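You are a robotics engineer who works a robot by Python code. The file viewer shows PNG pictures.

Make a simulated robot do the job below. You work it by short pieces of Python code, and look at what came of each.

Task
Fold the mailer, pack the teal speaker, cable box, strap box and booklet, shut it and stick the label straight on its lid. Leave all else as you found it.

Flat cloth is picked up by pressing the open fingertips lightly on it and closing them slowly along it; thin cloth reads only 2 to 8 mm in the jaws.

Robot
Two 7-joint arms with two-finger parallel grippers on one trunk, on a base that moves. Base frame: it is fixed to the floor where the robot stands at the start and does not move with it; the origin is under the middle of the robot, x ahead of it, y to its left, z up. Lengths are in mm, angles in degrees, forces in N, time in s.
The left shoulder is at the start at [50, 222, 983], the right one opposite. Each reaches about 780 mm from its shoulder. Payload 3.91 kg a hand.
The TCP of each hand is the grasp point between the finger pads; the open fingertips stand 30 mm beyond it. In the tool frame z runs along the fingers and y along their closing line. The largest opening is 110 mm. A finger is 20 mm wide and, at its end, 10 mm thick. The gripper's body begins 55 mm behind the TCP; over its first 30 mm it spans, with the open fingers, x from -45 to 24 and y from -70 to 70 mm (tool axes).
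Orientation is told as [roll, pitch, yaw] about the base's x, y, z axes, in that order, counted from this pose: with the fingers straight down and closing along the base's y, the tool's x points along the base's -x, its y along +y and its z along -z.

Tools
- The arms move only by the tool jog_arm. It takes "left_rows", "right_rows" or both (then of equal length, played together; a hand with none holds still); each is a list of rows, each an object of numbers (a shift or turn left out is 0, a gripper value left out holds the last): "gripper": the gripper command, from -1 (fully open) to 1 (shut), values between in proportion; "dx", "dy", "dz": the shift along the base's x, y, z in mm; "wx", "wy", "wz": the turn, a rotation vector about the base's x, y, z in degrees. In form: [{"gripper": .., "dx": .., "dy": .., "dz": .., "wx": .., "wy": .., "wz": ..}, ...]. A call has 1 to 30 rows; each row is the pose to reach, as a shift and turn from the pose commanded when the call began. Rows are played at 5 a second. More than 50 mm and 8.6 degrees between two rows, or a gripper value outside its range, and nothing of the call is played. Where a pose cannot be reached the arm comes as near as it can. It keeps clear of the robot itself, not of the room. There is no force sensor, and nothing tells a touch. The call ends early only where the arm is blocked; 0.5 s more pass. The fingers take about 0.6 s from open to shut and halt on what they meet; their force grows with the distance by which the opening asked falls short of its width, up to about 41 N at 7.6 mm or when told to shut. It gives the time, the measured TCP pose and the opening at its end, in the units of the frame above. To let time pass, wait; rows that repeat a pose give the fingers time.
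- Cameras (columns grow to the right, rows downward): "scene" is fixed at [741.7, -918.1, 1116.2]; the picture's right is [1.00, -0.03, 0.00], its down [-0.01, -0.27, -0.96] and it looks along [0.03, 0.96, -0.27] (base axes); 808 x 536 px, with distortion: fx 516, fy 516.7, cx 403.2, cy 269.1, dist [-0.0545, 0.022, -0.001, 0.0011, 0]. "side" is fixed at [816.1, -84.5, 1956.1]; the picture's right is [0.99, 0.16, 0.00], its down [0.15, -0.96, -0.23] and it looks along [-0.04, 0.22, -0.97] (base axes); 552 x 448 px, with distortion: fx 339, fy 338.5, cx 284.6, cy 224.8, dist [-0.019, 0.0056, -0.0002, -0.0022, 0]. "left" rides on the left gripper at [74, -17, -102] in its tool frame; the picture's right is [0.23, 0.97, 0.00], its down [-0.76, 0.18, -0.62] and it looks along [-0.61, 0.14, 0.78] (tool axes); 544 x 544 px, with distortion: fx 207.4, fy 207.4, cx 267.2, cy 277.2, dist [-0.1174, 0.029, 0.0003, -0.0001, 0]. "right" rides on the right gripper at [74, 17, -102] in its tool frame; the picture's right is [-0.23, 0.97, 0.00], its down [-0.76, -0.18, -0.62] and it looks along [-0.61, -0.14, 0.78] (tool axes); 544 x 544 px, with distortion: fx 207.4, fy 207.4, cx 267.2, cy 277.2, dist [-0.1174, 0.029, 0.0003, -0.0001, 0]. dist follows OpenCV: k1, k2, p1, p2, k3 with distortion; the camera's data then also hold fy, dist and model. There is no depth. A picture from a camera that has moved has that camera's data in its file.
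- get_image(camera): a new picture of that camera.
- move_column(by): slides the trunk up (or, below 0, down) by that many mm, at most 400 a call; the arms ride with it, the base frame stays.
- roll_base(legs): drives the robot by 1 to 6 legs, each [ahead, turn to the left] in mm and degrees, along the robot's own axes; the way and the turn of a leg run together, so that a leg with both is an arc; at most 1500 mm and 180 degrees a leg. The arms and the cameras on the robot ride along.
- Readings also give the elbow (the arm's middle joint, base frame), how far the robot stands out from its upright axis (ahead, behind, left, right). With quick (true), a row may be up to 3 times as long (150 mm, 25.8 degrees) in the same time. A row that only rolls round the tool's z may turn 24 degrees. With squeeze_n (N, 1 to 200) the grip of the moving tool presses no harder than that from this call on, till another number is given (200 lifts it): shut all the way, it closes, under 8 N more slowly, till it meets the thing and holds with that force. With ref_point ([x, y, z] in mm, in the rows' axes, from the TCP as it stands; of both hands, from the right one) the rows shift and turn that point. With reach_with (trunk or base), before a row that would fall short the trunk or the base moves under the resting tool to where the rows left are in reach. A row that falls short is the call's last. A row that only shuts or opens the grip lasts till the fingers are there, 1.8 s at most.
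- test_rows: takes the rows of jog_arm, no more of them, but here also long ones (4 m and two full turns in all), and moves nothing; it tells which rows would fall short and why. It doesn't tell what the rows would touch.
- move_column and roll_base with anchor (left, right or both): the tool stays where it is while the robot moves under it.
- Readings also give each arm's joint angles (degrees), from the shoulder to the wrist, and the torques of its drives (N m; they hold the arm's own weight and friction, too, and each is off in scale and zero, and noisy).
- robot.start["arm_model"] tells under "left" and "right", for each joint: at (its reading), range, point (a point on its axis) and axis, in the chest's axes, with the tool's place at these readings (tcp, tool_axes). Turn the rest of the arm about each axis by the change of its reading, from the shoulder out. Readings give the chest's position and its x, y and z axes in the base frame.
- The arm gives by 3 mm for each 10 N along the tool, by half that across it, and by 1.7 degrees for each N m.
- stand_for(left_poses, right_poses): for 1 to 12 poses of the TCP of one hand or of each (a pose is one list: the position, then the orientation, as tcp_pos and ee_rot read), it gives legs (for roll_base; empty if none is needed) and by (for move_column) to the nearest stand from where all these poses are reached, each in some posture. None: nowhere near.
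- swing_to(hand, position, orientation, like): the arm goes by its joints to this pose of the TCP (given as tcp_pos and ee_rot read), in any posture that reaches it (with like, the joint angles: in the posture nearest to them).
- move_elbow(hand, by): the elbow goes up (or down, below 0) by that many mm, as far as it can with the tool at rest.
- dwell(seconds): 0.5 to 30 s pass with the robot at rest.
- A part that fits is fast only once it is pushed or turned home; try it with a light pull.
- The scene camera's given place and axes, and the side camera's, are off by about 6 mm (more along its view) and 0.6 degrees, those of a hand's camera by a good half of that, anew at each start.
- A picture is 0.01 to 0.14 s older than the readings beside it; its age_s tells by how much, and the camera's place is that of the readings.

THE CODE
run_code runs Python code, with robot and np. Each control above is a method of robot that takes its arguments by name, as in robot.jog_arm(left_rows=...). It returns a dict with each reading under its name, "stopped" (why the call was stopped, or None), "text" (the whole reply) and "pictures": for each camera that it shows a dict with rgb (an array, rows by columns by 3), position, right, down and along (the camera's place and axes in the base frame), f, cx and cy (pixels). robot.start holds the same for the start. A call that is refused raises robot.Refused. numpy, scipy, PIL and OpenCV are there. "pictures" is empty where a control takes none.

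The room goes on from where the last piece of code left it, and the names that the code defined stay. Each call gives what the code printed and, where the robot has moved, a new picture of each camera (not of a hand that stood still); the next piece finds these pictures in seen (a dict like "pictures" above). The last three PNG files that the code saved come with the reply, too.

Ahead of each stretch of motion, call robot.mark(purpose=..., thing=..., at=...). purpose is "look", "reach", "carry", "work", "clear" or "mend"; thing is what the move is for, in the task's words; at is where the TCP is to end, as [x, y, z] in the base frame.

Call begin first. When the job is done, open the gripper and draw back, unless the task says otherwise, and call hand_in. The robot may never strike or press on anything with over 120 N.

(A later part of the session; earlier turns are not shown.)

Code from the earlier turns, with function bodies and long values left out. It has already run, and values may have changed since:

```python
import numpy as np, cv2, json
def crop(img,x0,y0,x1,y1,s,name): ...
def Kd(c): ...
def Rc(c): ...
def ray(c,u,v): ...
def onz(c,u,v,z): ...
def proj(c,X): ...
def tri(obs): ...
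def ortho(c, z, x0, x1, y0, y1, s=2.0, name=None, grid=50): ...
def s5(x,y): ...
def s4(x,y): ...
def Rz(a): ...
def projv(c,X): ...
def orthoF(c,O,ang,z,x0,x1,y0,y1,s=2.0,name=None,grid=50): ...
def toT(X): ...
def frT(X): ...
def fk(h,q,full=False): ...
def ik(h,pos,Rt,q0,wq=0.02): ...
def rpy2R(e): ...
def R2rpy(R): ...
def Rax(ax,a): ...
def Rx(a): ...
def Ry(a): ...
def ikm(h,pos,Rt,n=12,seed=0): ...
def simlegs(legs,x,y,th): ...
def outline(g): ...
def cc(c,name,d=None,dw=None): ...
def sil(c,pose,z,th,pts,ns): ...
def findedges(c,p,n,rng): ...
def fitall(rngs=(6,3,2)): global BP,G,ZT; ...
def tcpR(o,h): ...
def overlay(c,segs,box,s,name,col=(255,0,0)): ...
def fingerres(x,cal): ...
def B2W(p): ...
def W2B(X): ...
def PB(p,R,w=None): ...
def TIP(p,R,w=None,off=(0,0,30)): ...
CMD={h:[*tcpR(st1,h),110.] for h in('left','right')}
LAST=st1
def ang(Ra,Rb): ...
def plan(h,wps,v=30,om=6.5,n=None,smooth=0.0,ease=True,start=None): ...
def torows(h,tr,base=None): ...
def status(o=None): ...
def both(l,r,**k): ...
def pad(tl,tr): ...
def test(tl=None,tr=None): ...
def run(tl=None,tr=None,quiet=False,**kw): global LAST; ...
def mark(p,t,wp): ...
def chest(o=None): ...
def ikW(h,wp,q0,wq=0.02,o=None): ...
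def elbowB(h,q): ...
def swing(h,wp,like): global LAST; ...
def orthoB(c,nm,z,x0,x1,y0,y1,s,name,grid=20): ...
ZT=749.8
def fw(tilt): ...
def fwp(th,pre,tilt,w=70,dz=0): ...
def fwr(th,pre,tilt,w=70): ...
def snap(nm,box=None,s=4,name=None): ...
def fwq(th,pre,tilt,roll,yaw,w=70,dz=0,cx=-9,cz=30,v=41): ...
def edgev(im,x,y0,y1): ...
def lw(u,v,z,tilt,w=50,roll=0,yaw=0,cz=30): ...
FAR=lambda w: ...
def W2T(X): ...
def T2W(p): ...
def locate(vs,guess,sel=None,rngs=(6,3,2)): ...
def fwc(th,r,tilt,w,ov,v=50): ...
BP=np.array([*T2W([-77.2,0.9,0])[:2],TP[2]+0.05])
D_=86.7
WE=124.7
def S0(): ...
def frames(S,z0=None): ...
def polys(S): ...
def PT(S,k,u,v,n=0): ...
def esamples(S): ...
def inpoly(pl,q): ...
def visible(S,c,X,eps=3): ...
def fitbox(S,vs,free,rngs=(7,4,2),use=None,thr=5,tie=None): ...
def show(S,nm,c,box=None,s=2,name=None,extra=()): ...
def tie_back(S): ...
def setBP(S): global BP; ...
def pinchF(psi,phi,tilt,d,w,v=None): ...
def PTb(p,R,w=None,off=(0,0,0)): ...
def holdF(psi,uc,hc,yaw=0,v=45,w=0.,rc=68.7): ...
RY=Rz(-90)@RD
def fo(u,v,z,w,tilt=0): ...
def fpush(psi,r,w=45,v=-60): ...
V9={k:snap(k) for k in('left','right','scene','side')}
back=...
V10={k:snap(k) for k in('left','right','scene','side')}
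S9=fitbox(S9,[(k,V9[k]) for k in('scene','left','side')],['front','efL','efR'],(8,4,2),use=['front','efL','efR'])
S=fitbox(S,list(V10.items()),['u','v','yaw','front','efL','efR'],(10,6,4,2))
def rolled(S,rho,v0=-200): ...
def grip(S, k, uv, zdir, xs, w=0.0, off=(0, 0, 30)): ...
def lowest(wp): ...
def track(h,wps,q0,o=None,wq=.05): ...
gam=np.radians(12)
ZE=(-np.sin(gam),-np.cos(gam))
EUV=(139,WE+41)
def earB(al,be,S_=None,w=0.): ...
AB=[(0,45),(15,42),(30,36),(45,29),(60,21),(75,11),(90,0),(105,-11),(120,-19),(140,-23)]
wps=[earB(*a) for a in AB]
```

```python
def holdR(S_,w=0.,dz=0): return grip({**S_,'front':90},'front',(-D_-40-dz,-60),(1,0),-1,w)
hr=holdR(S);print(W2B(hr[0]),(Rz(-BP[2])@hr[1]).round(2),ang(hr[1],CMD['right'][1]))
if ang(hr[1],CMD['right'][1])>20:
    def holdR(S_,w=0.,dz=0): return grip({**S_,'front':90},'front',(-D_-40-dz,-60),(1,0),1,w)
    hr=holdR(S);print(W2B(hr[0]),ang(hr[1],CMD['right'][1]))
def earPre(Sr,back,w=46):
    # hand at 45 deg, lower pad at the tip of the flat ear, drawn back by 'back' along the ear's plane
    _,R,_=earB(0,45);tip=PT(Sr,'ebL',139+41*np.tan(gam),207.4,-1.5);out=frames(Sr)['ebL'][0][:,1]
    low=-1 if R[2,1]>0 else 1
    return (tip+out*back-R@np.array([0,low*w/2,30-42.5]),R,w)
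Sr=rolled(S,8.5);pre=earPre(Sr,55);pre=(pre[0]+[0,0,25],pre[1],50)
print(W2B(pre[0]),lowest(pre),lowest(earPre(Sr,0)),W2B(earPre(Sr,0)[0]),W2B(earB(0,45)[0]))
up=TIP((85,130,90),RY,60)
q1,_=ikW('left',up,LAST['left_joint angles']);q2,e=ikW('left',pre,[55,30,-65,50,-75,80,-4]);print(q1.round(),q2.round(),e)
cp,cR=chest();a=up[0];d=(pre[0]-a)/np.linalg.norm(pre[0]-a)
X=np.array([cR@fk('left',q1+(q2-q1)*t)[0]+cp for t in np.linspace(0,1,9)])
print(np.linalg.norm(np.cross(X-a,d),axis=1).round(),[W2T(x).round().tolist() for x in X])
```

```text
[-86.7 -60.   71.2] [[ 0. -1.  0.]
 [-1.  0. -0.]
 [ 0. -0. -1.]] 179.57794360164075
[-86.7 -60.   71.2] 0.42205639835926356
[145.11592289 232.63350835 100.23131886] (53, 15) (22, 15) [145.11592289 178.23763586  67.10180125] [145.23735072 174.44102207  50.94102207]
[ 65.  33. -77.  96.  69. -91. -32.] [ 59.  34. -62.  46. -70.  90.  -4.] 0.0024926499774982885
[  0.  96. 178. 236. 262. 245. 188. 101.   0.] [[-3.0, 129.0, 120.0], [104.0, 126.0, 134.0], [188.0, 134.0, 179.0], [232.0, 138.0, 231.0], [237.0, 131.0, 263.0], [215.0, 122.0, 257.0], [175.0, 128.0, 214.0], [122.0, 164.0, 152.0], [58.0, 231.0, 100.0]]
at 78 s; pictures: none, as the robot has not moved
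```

```python
mark('reach','mailer front wall',holdR(S))
run(None,[holdR(S,60,7),holdR(S,35,2),holdR(S,12),holdR(S,0),holdR(S,0)])
up=TIP((85,150,115),RY,55)
tl=plan('left',[TIP((81,78,30),RY,85),up],v=30,smooth=.4)
tr=[holdR(S)]*2+[holdR(rolled(S,r)) for r in(1,3,5.5,7.5,8.5)]
mark('reach','mailer back ear',pre)
run(tl,tr)
try: swing('left',pre,q2)
except robot.Refused as e: print('refused',e)
```

```text
L B [81.8 76.4 34.6] err [2.1 0.2 7.6] [0.  0.  0.2] w 89.7 q [ 58  22 -83  84  61 -82 -30] T [9.54, -0.42, 3.3, 0.98, -0.1, 0.75, -0.13]
R B [-87.2 -60.7  72.5] err [-0.5 -0.7  1.3] [ 0.2  0.1 -0. ] w 2.5 q [  61   29  -97  124 -123   87   10] T [6.98, 1.36, 3.79, 2.54, -0.47, -0.08, -0.13]
["right joints allow a turn about the tool's z of: [190.0, -210.0]"]
L B [ 85.3 149.1 145.4] err [ 0.3 -0.9  0.4] [ 0.2 -0.1  0.2] w 54.6 q [ 68  36 -76  99  72 -93 -32] T [13.45, 0.65, 6.4, 1.7, 0.24, 0.02, -0.09]
R B [-85.6 -71.9  90.2] err [ 1.1 -0.  -0.9] [ 0.1 -0.  -0.1] w 2.5 q [  61   37  -94  130 -123   80    6] T [5.55, 1.05, 3.3, 4.51, 0.04, -0.63, -0.05]
["left joints allow a turn about the tool's z of: [140.0, -210.0]", "right joints allow a turn about the tool's z of: [200.0, -210.0]"]
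L B [145.3 232.2 100.1] err [ 0.1 -0.4 -0.1] [-0.4  0.  -0.1] w 54.6 q [ 59  35 -62  47 -69  90  -4] T [15.44, 2.21, 4.73, 2.29, 0.98, 0.19, -0.09]
R B [-86.1 -71.9  90. ] err [ 0.6  0.  -1.1] [ 0.2  0.1 -0. ] w 2.5 q [  61   38  -94  130 -123   80    6] T [6.03, 0.88, 3.47, 3.83, 0.06, -0.4, -0.05]
at 87 s; pictures: scene, right, left, side
```

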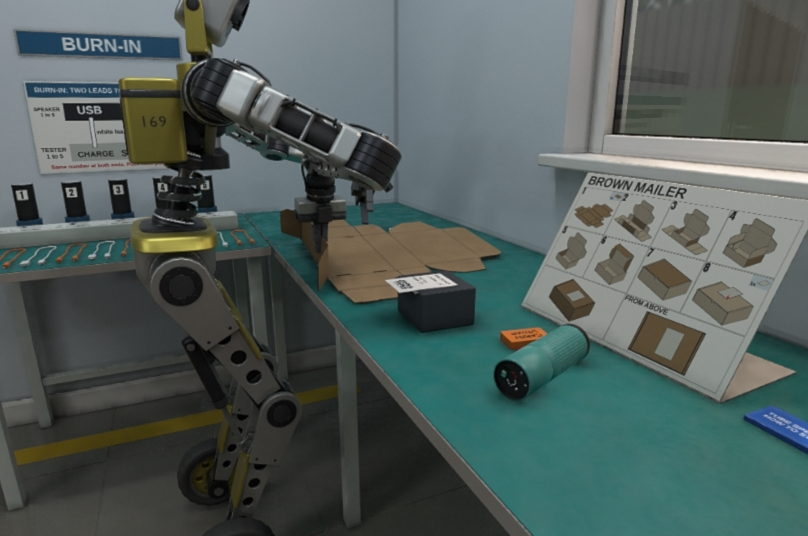

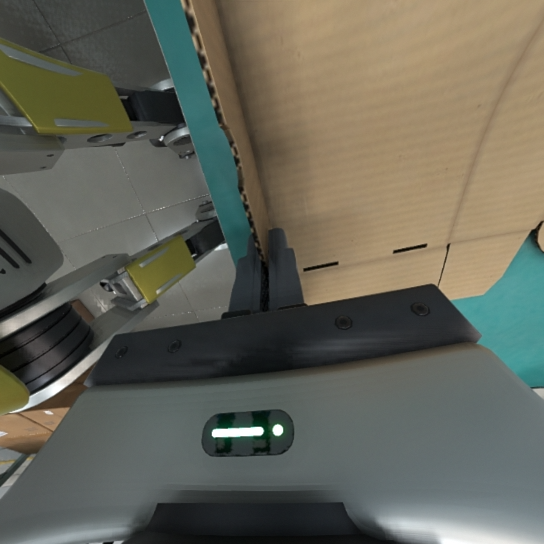

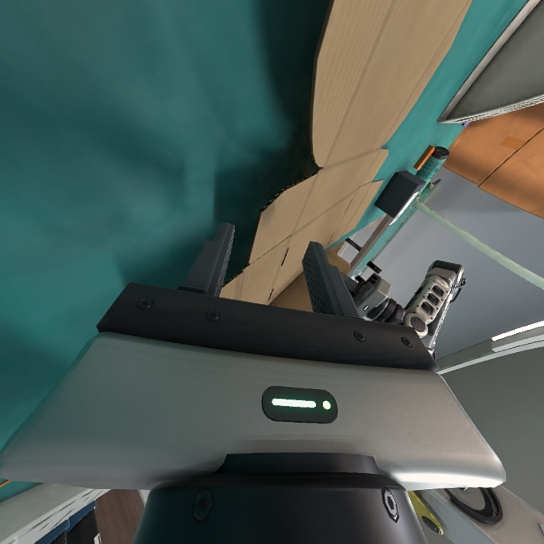

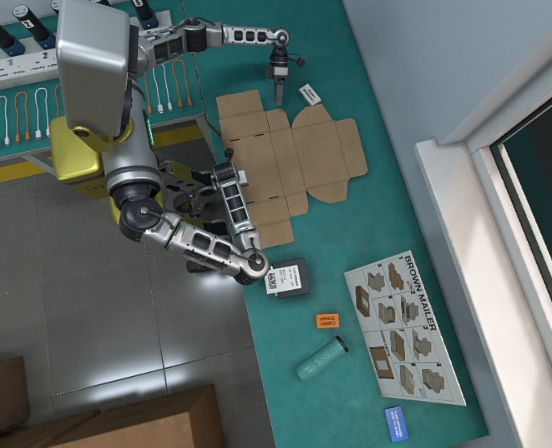

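```python
V11=dict(seen)
Sr=rolled(S,8.5);Sr.update(front=90,oR=5)
Sr=fitbox(Sr,list(V11.items()),['u','v','w','yaw','pitch','roll','back','oR','oL','ebL','dL'],(6,4,2))
show(Sr,'scene',V11['scene'],(250,150,510,310),5);show(Sr,'left',V11['left'],(150,0,544,350),2.5)
print(W2B(PT(Sr,'ebL',148,207.4)),W2B(PT(rolled(S,8.5),'ebL',148,207.4)))
```

```text
n [304, 61, 269, 343] med 0.48 {'u': -89.4, 'v': -3.4, 'w': 28.4, 'yaw': -0.1, 'pitch': 0.9, 'roll': 8.1, 'back': 1.2, 'oR': 6.1, 'oL': 0.5, 'ebL': 1.6, 'dL': 1.8}
[147.27858906 203.08555532  59.70811478] [148.         202.92506273  60.96755409]
at 87 s; pictures: scene_m.png, left_m.png
```

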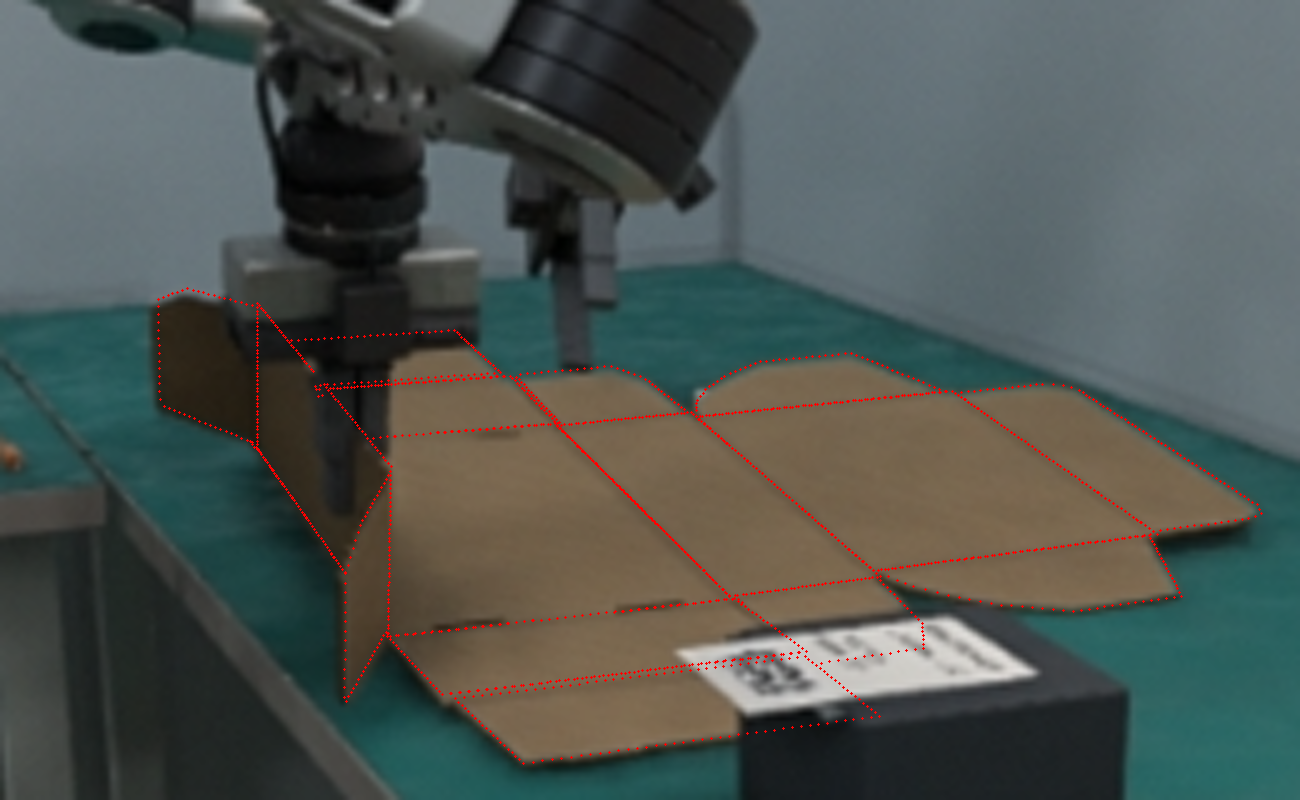

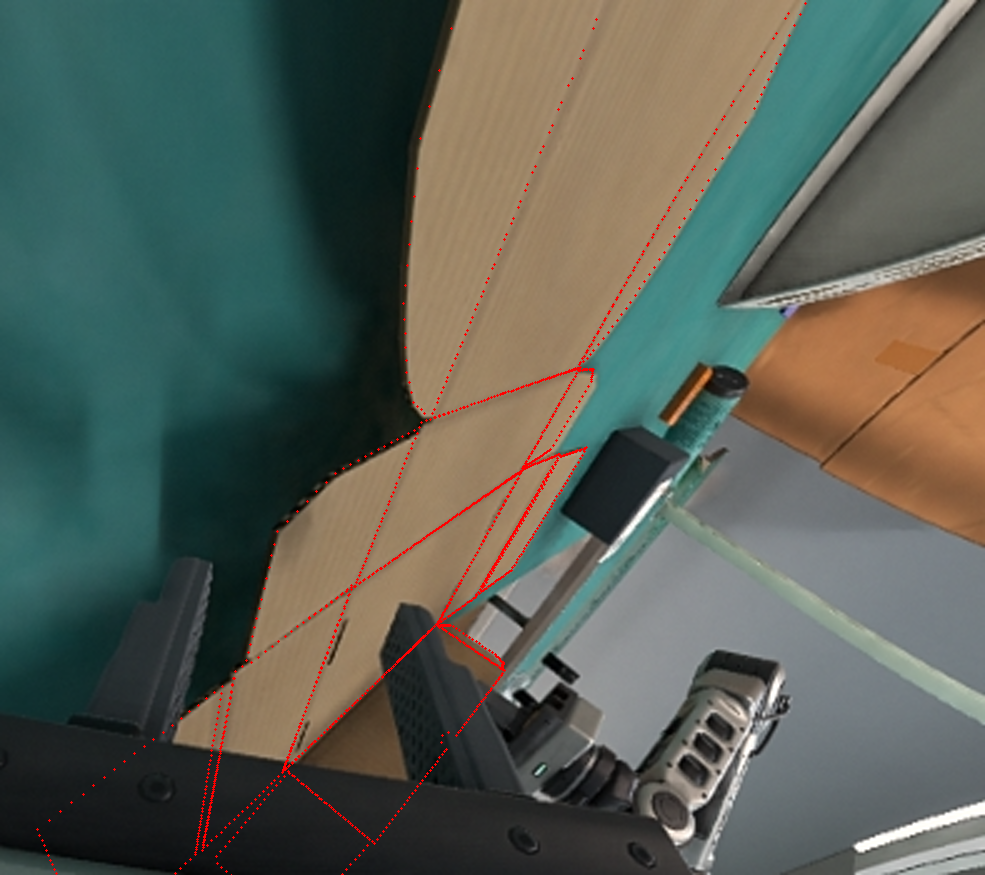

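```python
EUV=(136,WE+41)
def earC(Sx,w):
    _,R,_=earB(0,45);tip=PT(Sx,'ebL',136+41.7*np.tan(gam),207.4,-.8);low=-1 if R[2,1]>0 else 1
    return (tip-R@np.array([0,low*max(w,2.5)/2,30-42.5]),R,w)
Sg=rolled(S,8.3);e0=earC(Sg,46);out=frames(Sg)['ebL'][0][:,1]
tl=plan('left',[(e0[0]+out*28+[0,0,2],e0[1],48),(e0[0]+out*2,e0[1],46)],v=18,smooth=.4)
tr=[tuple(CMD['right'])]*len(tl)
for t in(.15,.35,.55,.75,.9,1,1):
    ab=8.3+t*36.7;rho=8.3*(1-t);Sx=rolled(S,rho);Sx['ebL']=ab-rho
    tl.append(earC(Sx,0. if t==1 else 42.5*np.tan(np.radians(45-ab))+4));tr.append(holdR(rolled(S,rho)))
print([lowest(x)[0] for x in tl],W2B(tl[-1][0]),W2B(earB(0,45)[0]))
test(tl,tr)
mark('reach','mailer back ear',tl[-1])
run(tl,tr)
V12={k:snap(k) for k in('left','right','scene','side')}
S.update(front=90,ebL=45)
S=fitbox(S,list(V12.items()),['u','v','yaw','back','ebL'],(6,4,2))
show(S,'left',V12['left'],(150,0,544,350),2.5)
p,R=tcpR(LAST,'left');F=frames(S,1.2)['ebL'];print('tips on ear',F[0].T@(p+R[:,2]*30-F[1]),F[0].T@R)
```

```text
[49, 41, 31, 24, 22, 21, 22, 22, 23, 22, 22, 22, 22] [142.26471249 174.21384773  50.90024384] [142.23735072 174.44102207  50.94102207]
TEST every row is in reach
L B [142.1 174.5  50.7] err [-0.2  0.3 -0.2] [-0.3 -0.1 -0. ] w 1.8 q [ 55  28 -64  45 -71  83  -4] T [15.74, 1.18, 4.6, 2.62, 1.07, 0.04, -0.08]
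R B [-87.4 -59.2  71.4] err [-0.7  0.8  0.2] [ 0.7 -0.1 -0.2] w 2.5 q [  61   29  -97  124 -123   87   10] T [5.26, -0.54, 2.47, 3.24, 0.21, 0.25, -0.06]
["left joints allow a turn about the tool's z of: [170.0, -180.0]", "right joints allow a turn about the tool's z of: [190.0, -210.0]"]
n [191, 64, 291, 325] med 0.71 {'u': -89.6, 'v': -1.9, 'yaw': -0.6, 'back': 0.8, 'ebL': 46.7}
tips on ear [136.1093222  165.94228798  -2.70082639] [[ 9.76400843e-01  8.25114632e-03 -2.15808509e-01]
 [-2.15965620e-01  3.50153105e-02 -9.75772914e-01]
 [-4.94643143e-04  9.99352714e-01  3.59709427e-02]]
at 90 s; pictures: scene, right, left, side, left_m.png
```

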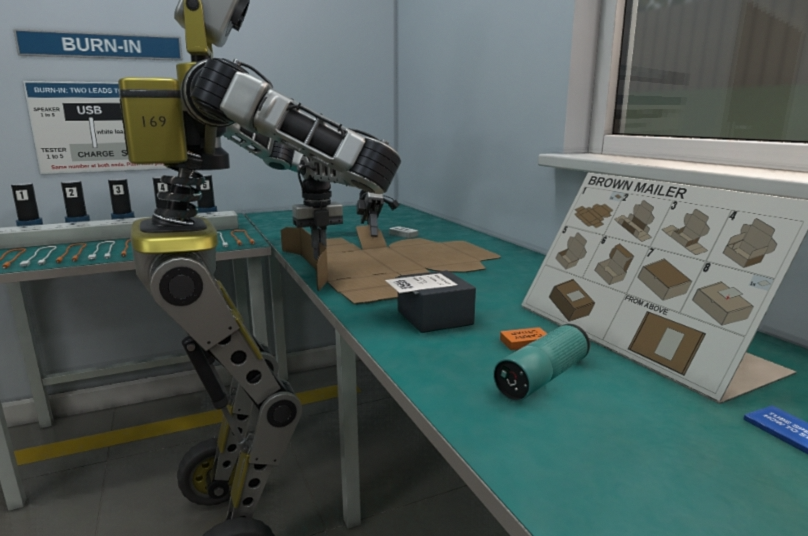

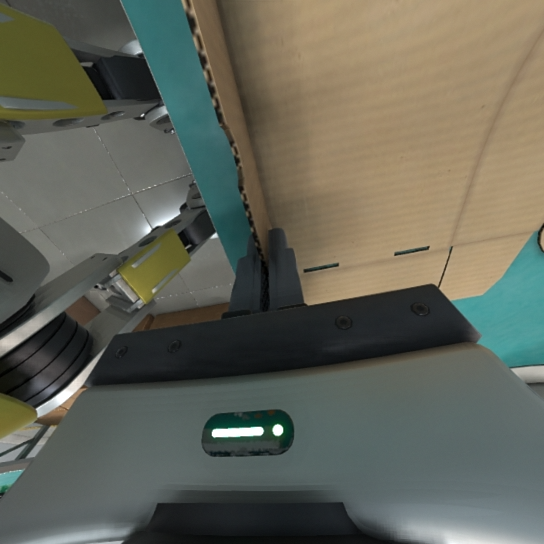

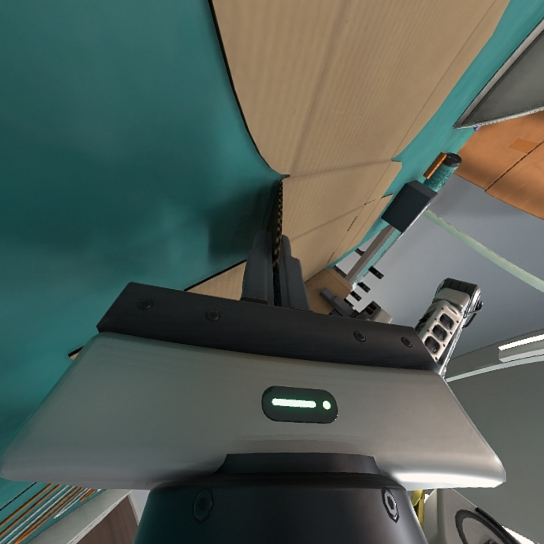

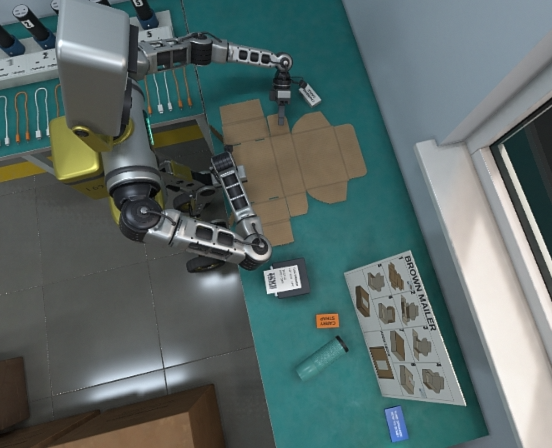

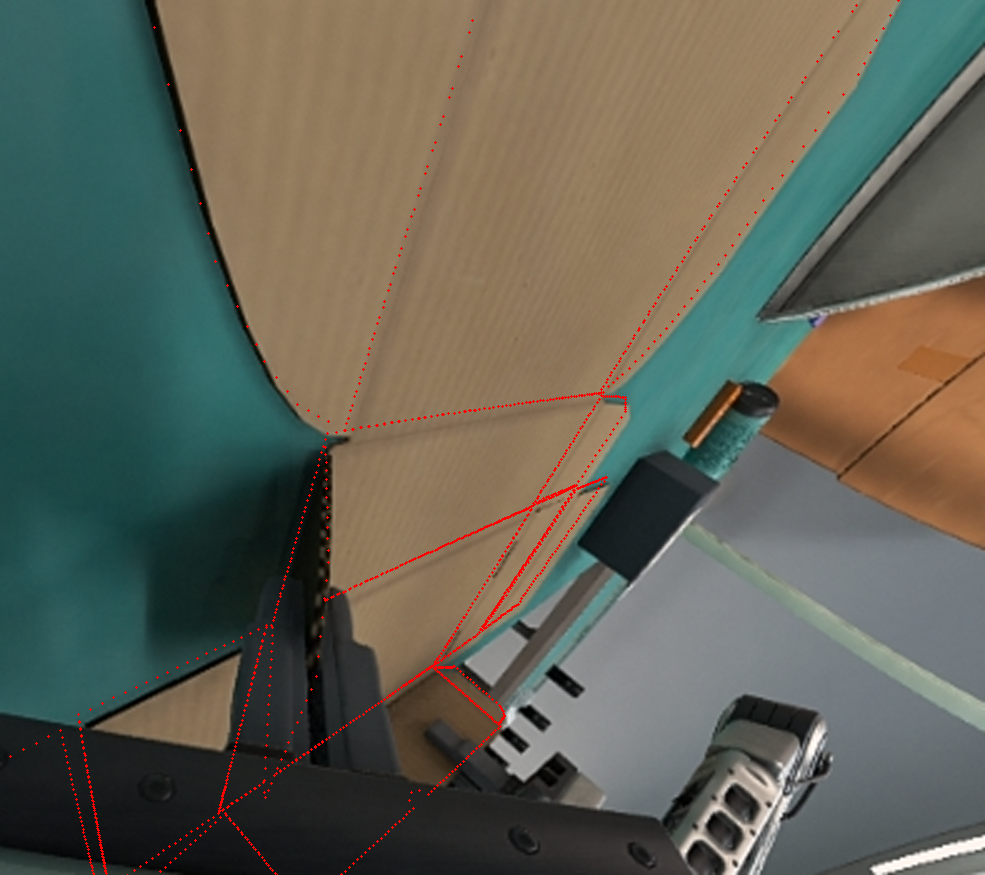

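```python
S.update(u=-89.6,v=-0.7,yaw=-0.5,back=0,ebL=45)
def beta(al): return float(np.interp(al,[a for a,b in AB],[b for a,b in AB]))
tl=plan('left',[earB(a,beta(a)) for a in range(5,91,5)],v=25,om=6)
print(len(tl));test(tl)
mark('work','mailer back wall',tl[-1])
run(tl,None)
V13={k:snap(k) for k in('left','right','scene','side')}
S.update(back=90,ebL=0)
S2=fitbox(S,list(V13.items()),['u','v','yaw','back','ebL','lid','pitch','roll','w'],(8,4,2))
show(S2,'scene',V13['scene'],(250,80,510,310),4);show(S2,'left',V13['left'],(100,0,544,350),2.5)
```

```text
19
TEST every row is in reach
L B [ 85.3 194.9  58. ] err [-1.4 -0.2  1.3] [-0.2  0.3  0.1] w 2.0 q [  30   34  -36   54  -54   84 -109] T [11.87, 3.58, 3.72, 3.02, 0.63, -0.23, -0.46]
R B [-87.9 -59.6  71.4] err [-1.2  0.4  0.2] [ 0.5  0.1 -0. ] w 2.5 q [  61   29  -97  124 -123   87   10] T [5.73, 0.42, 2.84, 3.55, 0.08, -0.19, -0.08]
["left joints allow a turn about the tool's z of: [60.0, -300.0]"]
n [221, 52, 244, 270] med 0.68 {'u': -92.9, 'v': 0.0, 'yaw': -0.4, 'back': 91.5, 'ebL': -6.3, 'lid': -3.4, 'pitch': 1.5, 'roll': -0.2, 'w': -0.3}
at 94 s; pictures: scene, left, side, scene_m.png, left_m.png
```

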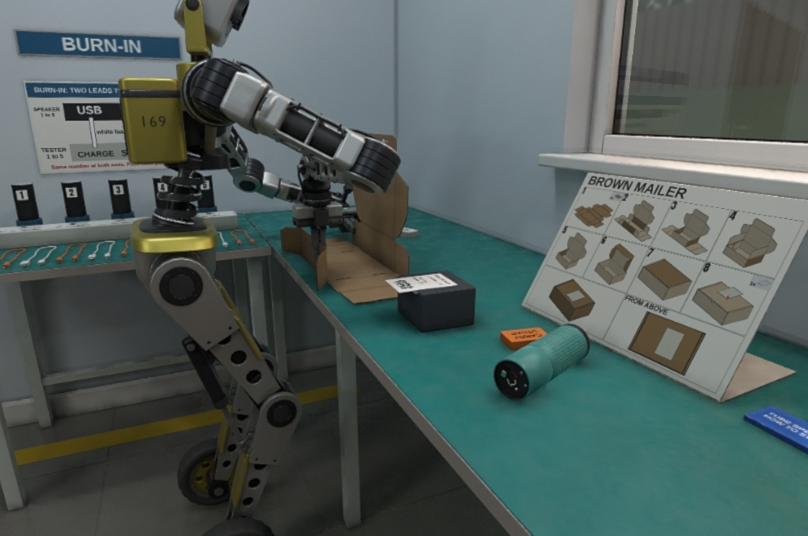

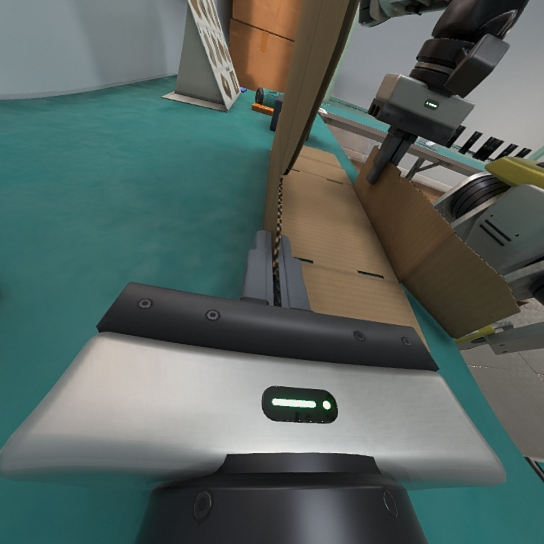

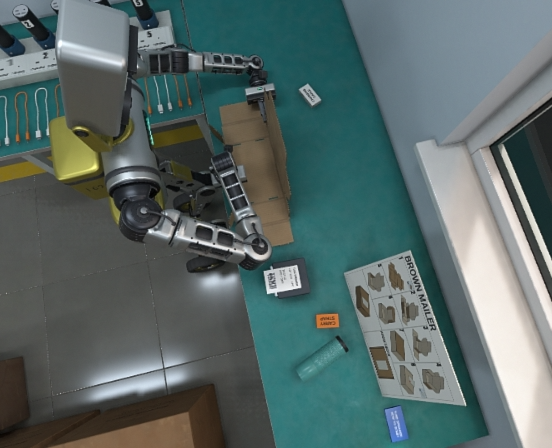

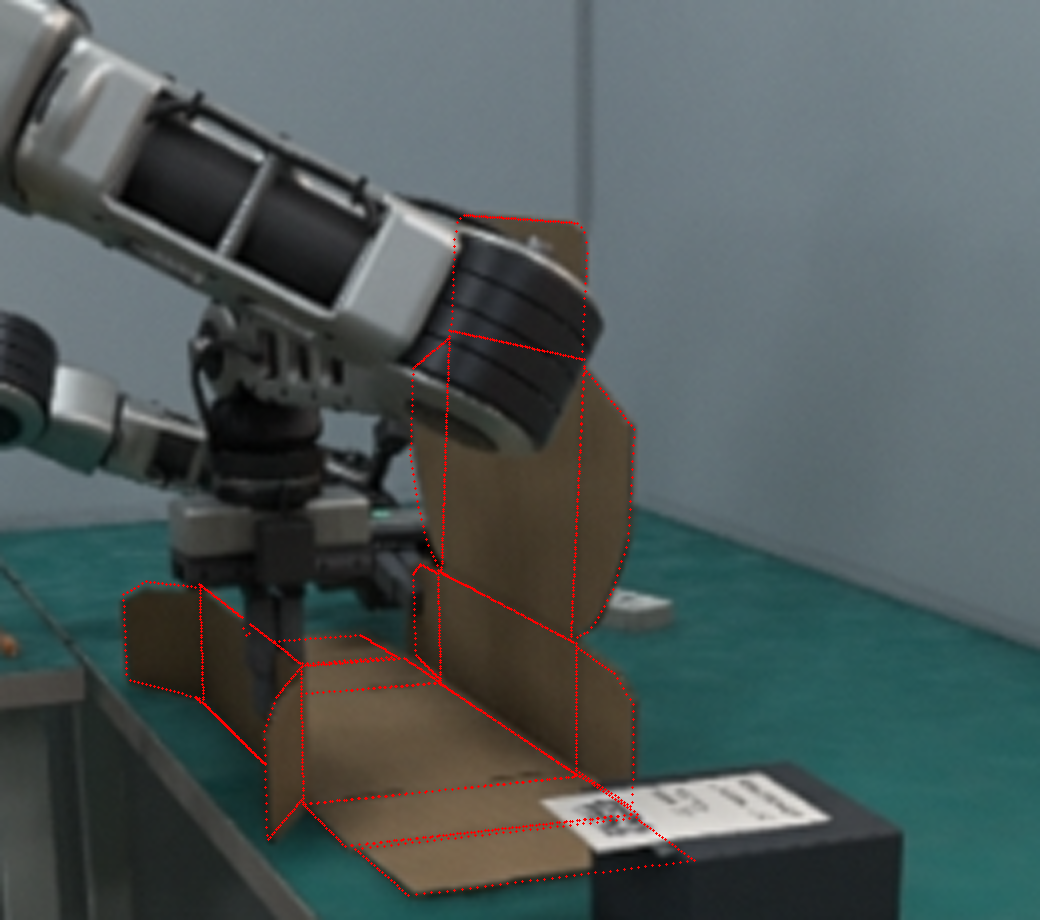

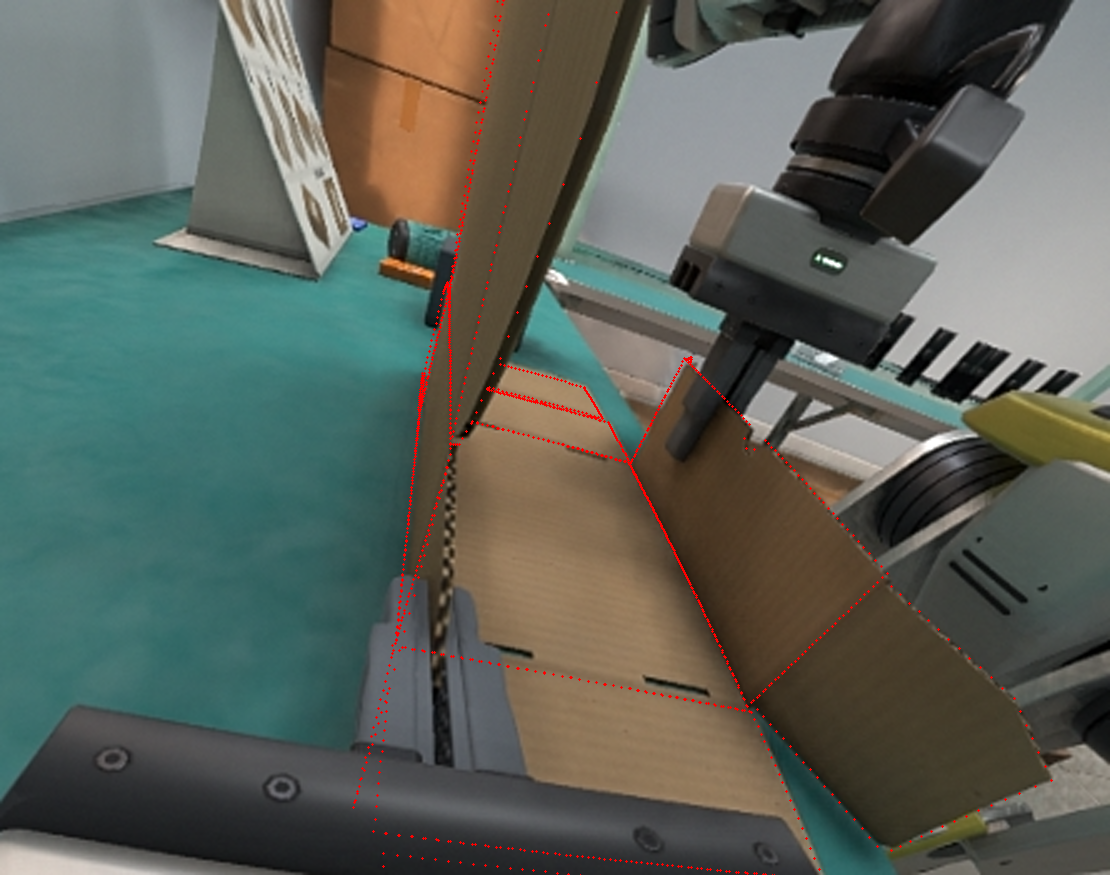

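```python
park=TIP((-90,-305,112),RY,50)
tr=[holdR(S,25,2)]+plan('right',[holdR(S,40,55),TIP((-88,-110,108),RY,50),park],v=40,smooth=.45,start=holdR(S,25,2))
fold=plan('left',[earB(a,beta(a)) for a in range(95,141,5)],v=25,om=5.5)
tl=[tuple(CMD['left'])]*6+fold+[fold[-1]]*3
print(len(tr),len(tl),[W2B(p+R@[0,0,30]).round().tolist() for p,R,w in tr])
test(tl,tr)
mark('work','mailer back wall',tl[-1])
run(tl,tr)
V14={k:snap(k) for k in('left','right','scene','side')}
S2=dict(S);S2.update(back=140,ebL=-23,front=83)
S2=fitbox(S2,list(V14.items()),['u','v','yaw','back','lid','front','ebR'],(8,4,2))
show(S2,'scene',V14['scene'],(230,120,490,310),4)
```

```text
11 22 [[-87.0, -60.0, 43.0], [-87.0, -60.0, 53.0], [-87.0, -62.0, 79.0], [-87.0, -82.0, 100.0], [-88.0, -118.0, 107.0], [-88.0, -155.0, 109.0], [-89.0, -193.0, 110.0], [-89.0, -230.0, 110.0], [-90.0, -268.0, 111.0], [-90.0, -296.0, 112.0], [-90.0, -305.0, 112.0]]
TEST every row is in reach
L B [ 61.3 189.1  58.7] err [-0.6 -0.3  0.7] [-0.5  0.9 -0.5] w 2.0 q [  27   39  -36   70  -66   82 -150] T [10.3, 5.3, 4.54, 3.54, 0.54, -0.18, -0.26]
R B [ -90.8 -303.5  141.8] err [-0.8  1.5 -0.2] [ 0.3  0.1 -0. ] w 50.3 q [  66   89  -89  141 -108   76  -33] T [2.85, 4.88, 3.07, 2.53, 0.03, 0.01, -0.06]
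["left joints allow a turn about the tool's z of: [20.0, -340.0]", "right joints allow a turn about the tool's z of: [200.0, -140.0]"]
n [119, 66, 194, 257] med 0.55 {'u': -91.1, 'v': -2.0, 'yaw': -0.6, 'back': 140.8, 'lid': -3.2, 'front': 83.7, 'ebR': -4.7}
at 99 s; pictures: scene, right, left, side, scene_m.png
```

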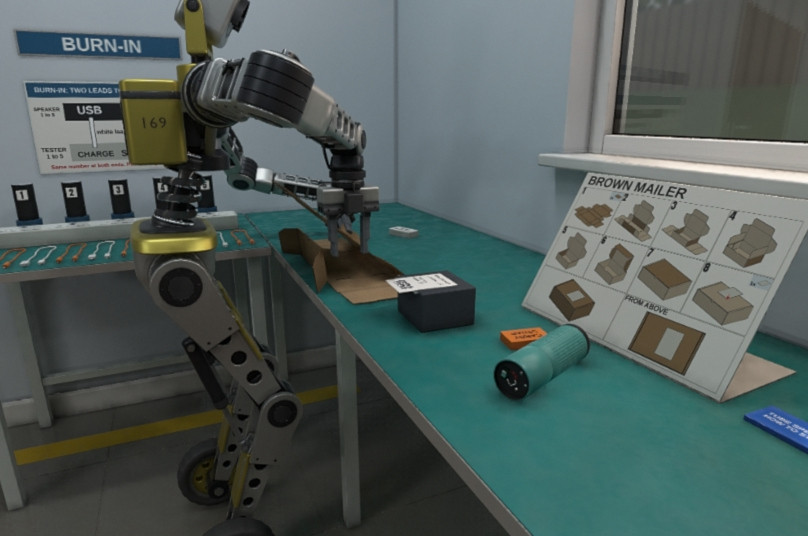

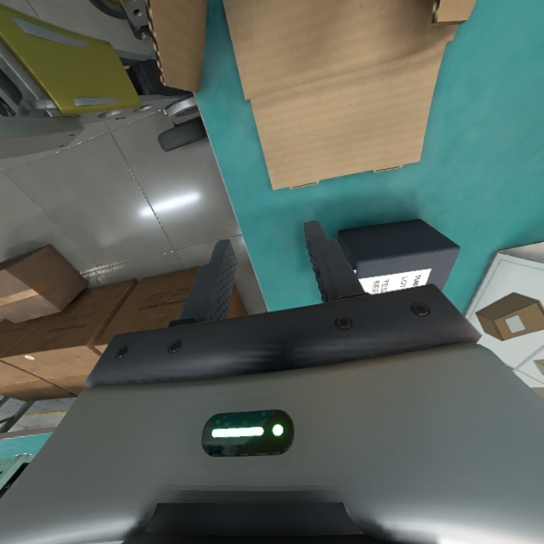

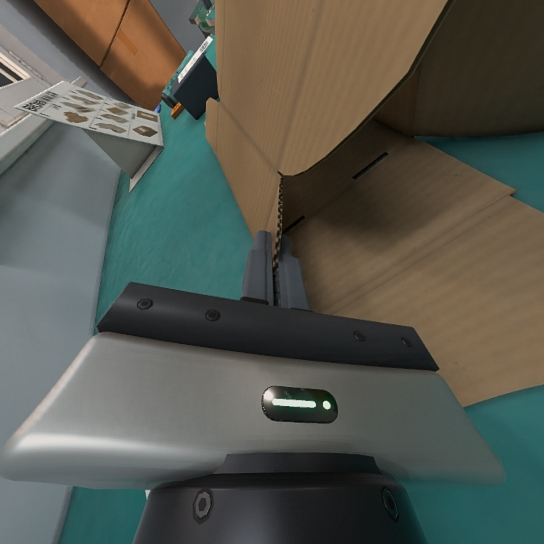

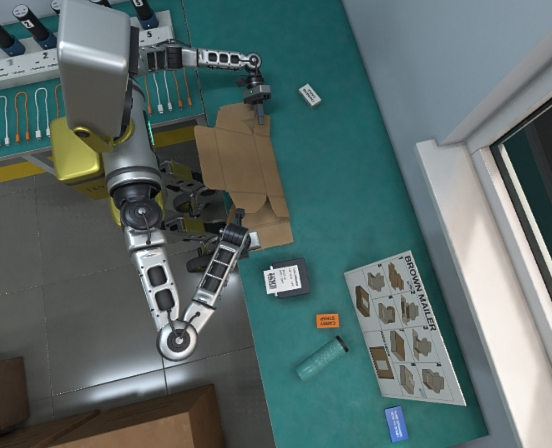

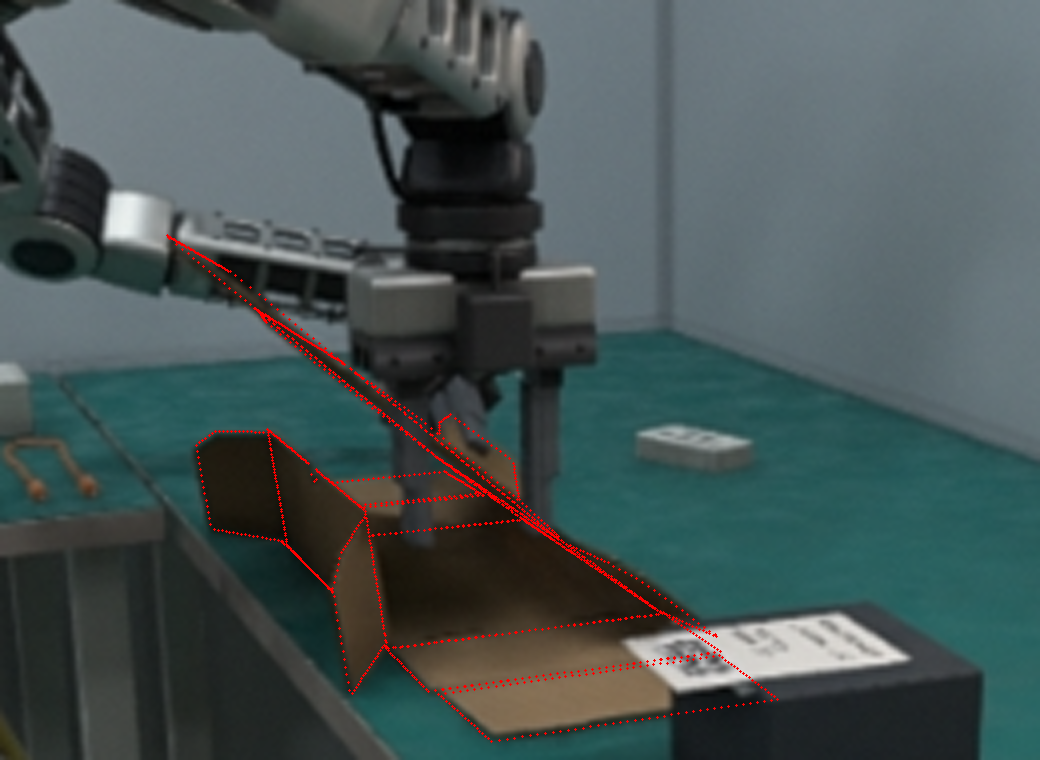

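```python
tl=[earB(143,-25),earB(145,-26),earB(145,-26)]+plan('left',[earB(a,beta(a)) for a in range(140,76,-5)]+[earB(75,12)],v=25,om=6.5,start=earB(145,-26))
tr=[tuple(CMD['right'])]*9+plan('right',[TIP((-90,-90,108),RY,50),TIP((-91,-60,98),RY,50)],v=40,smooth=.45)
print(len(tl),len(tr))
mark('work','mailer back wall',tl[-1])
run(tl,tr)
V15={k:snap(k) for k in('left','right','scene','side')}
S2=dict(S);S2.update(back=75,ebL=12,front=83)
S2=fitbox(S2,list(V15.items()),['u','v','yaw','back','lid','front','ebR','efL','efR'],(8,4,2))
show(S2,'scene',V15['scene'],(250,80,510,310),4);show(S2,'right',V15['right'],(100,0,544,350),2.5)
```

```text
18 18
L B [ 88.  192.5  58.7] err [ 1.  -1.   0.1] [-0.4  0.  -0. ] w 2.0 q [ 24  39 -36  67 -52  71 -88] T [9.62, 4.8, 4.3, 2.9, 0.63, 0.4, -0.2]
R B [-90.9 -60.6 126.6] err [ 0.1 -0.6 -1.4] [ 0.   0.2 -0.1] w 50.3 q [  67   28  -92  130 -114   93   14] T [6.25, -0.23, 3.52, 3.28, -0.04, -0.09, -0.08]
["left joints allow a turn about the tool's z of: [90.0, -300.0]", "right joints allow a turn about the tool's z of: [170.0, -190.0]"]
n [220, 128, 242, 256] med 0.61 {'u': -87.2, 'v': -2.2, 'yaw': 0.6, 'back': 76.2, 'lid': -1.6, 'front': 84.2, 'ebR': -0.3, 'efL': -40.2, 'efR': -30.3}
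at 103 s; pictures: scene, right, left, side, scene_m.png, right_m.png
```

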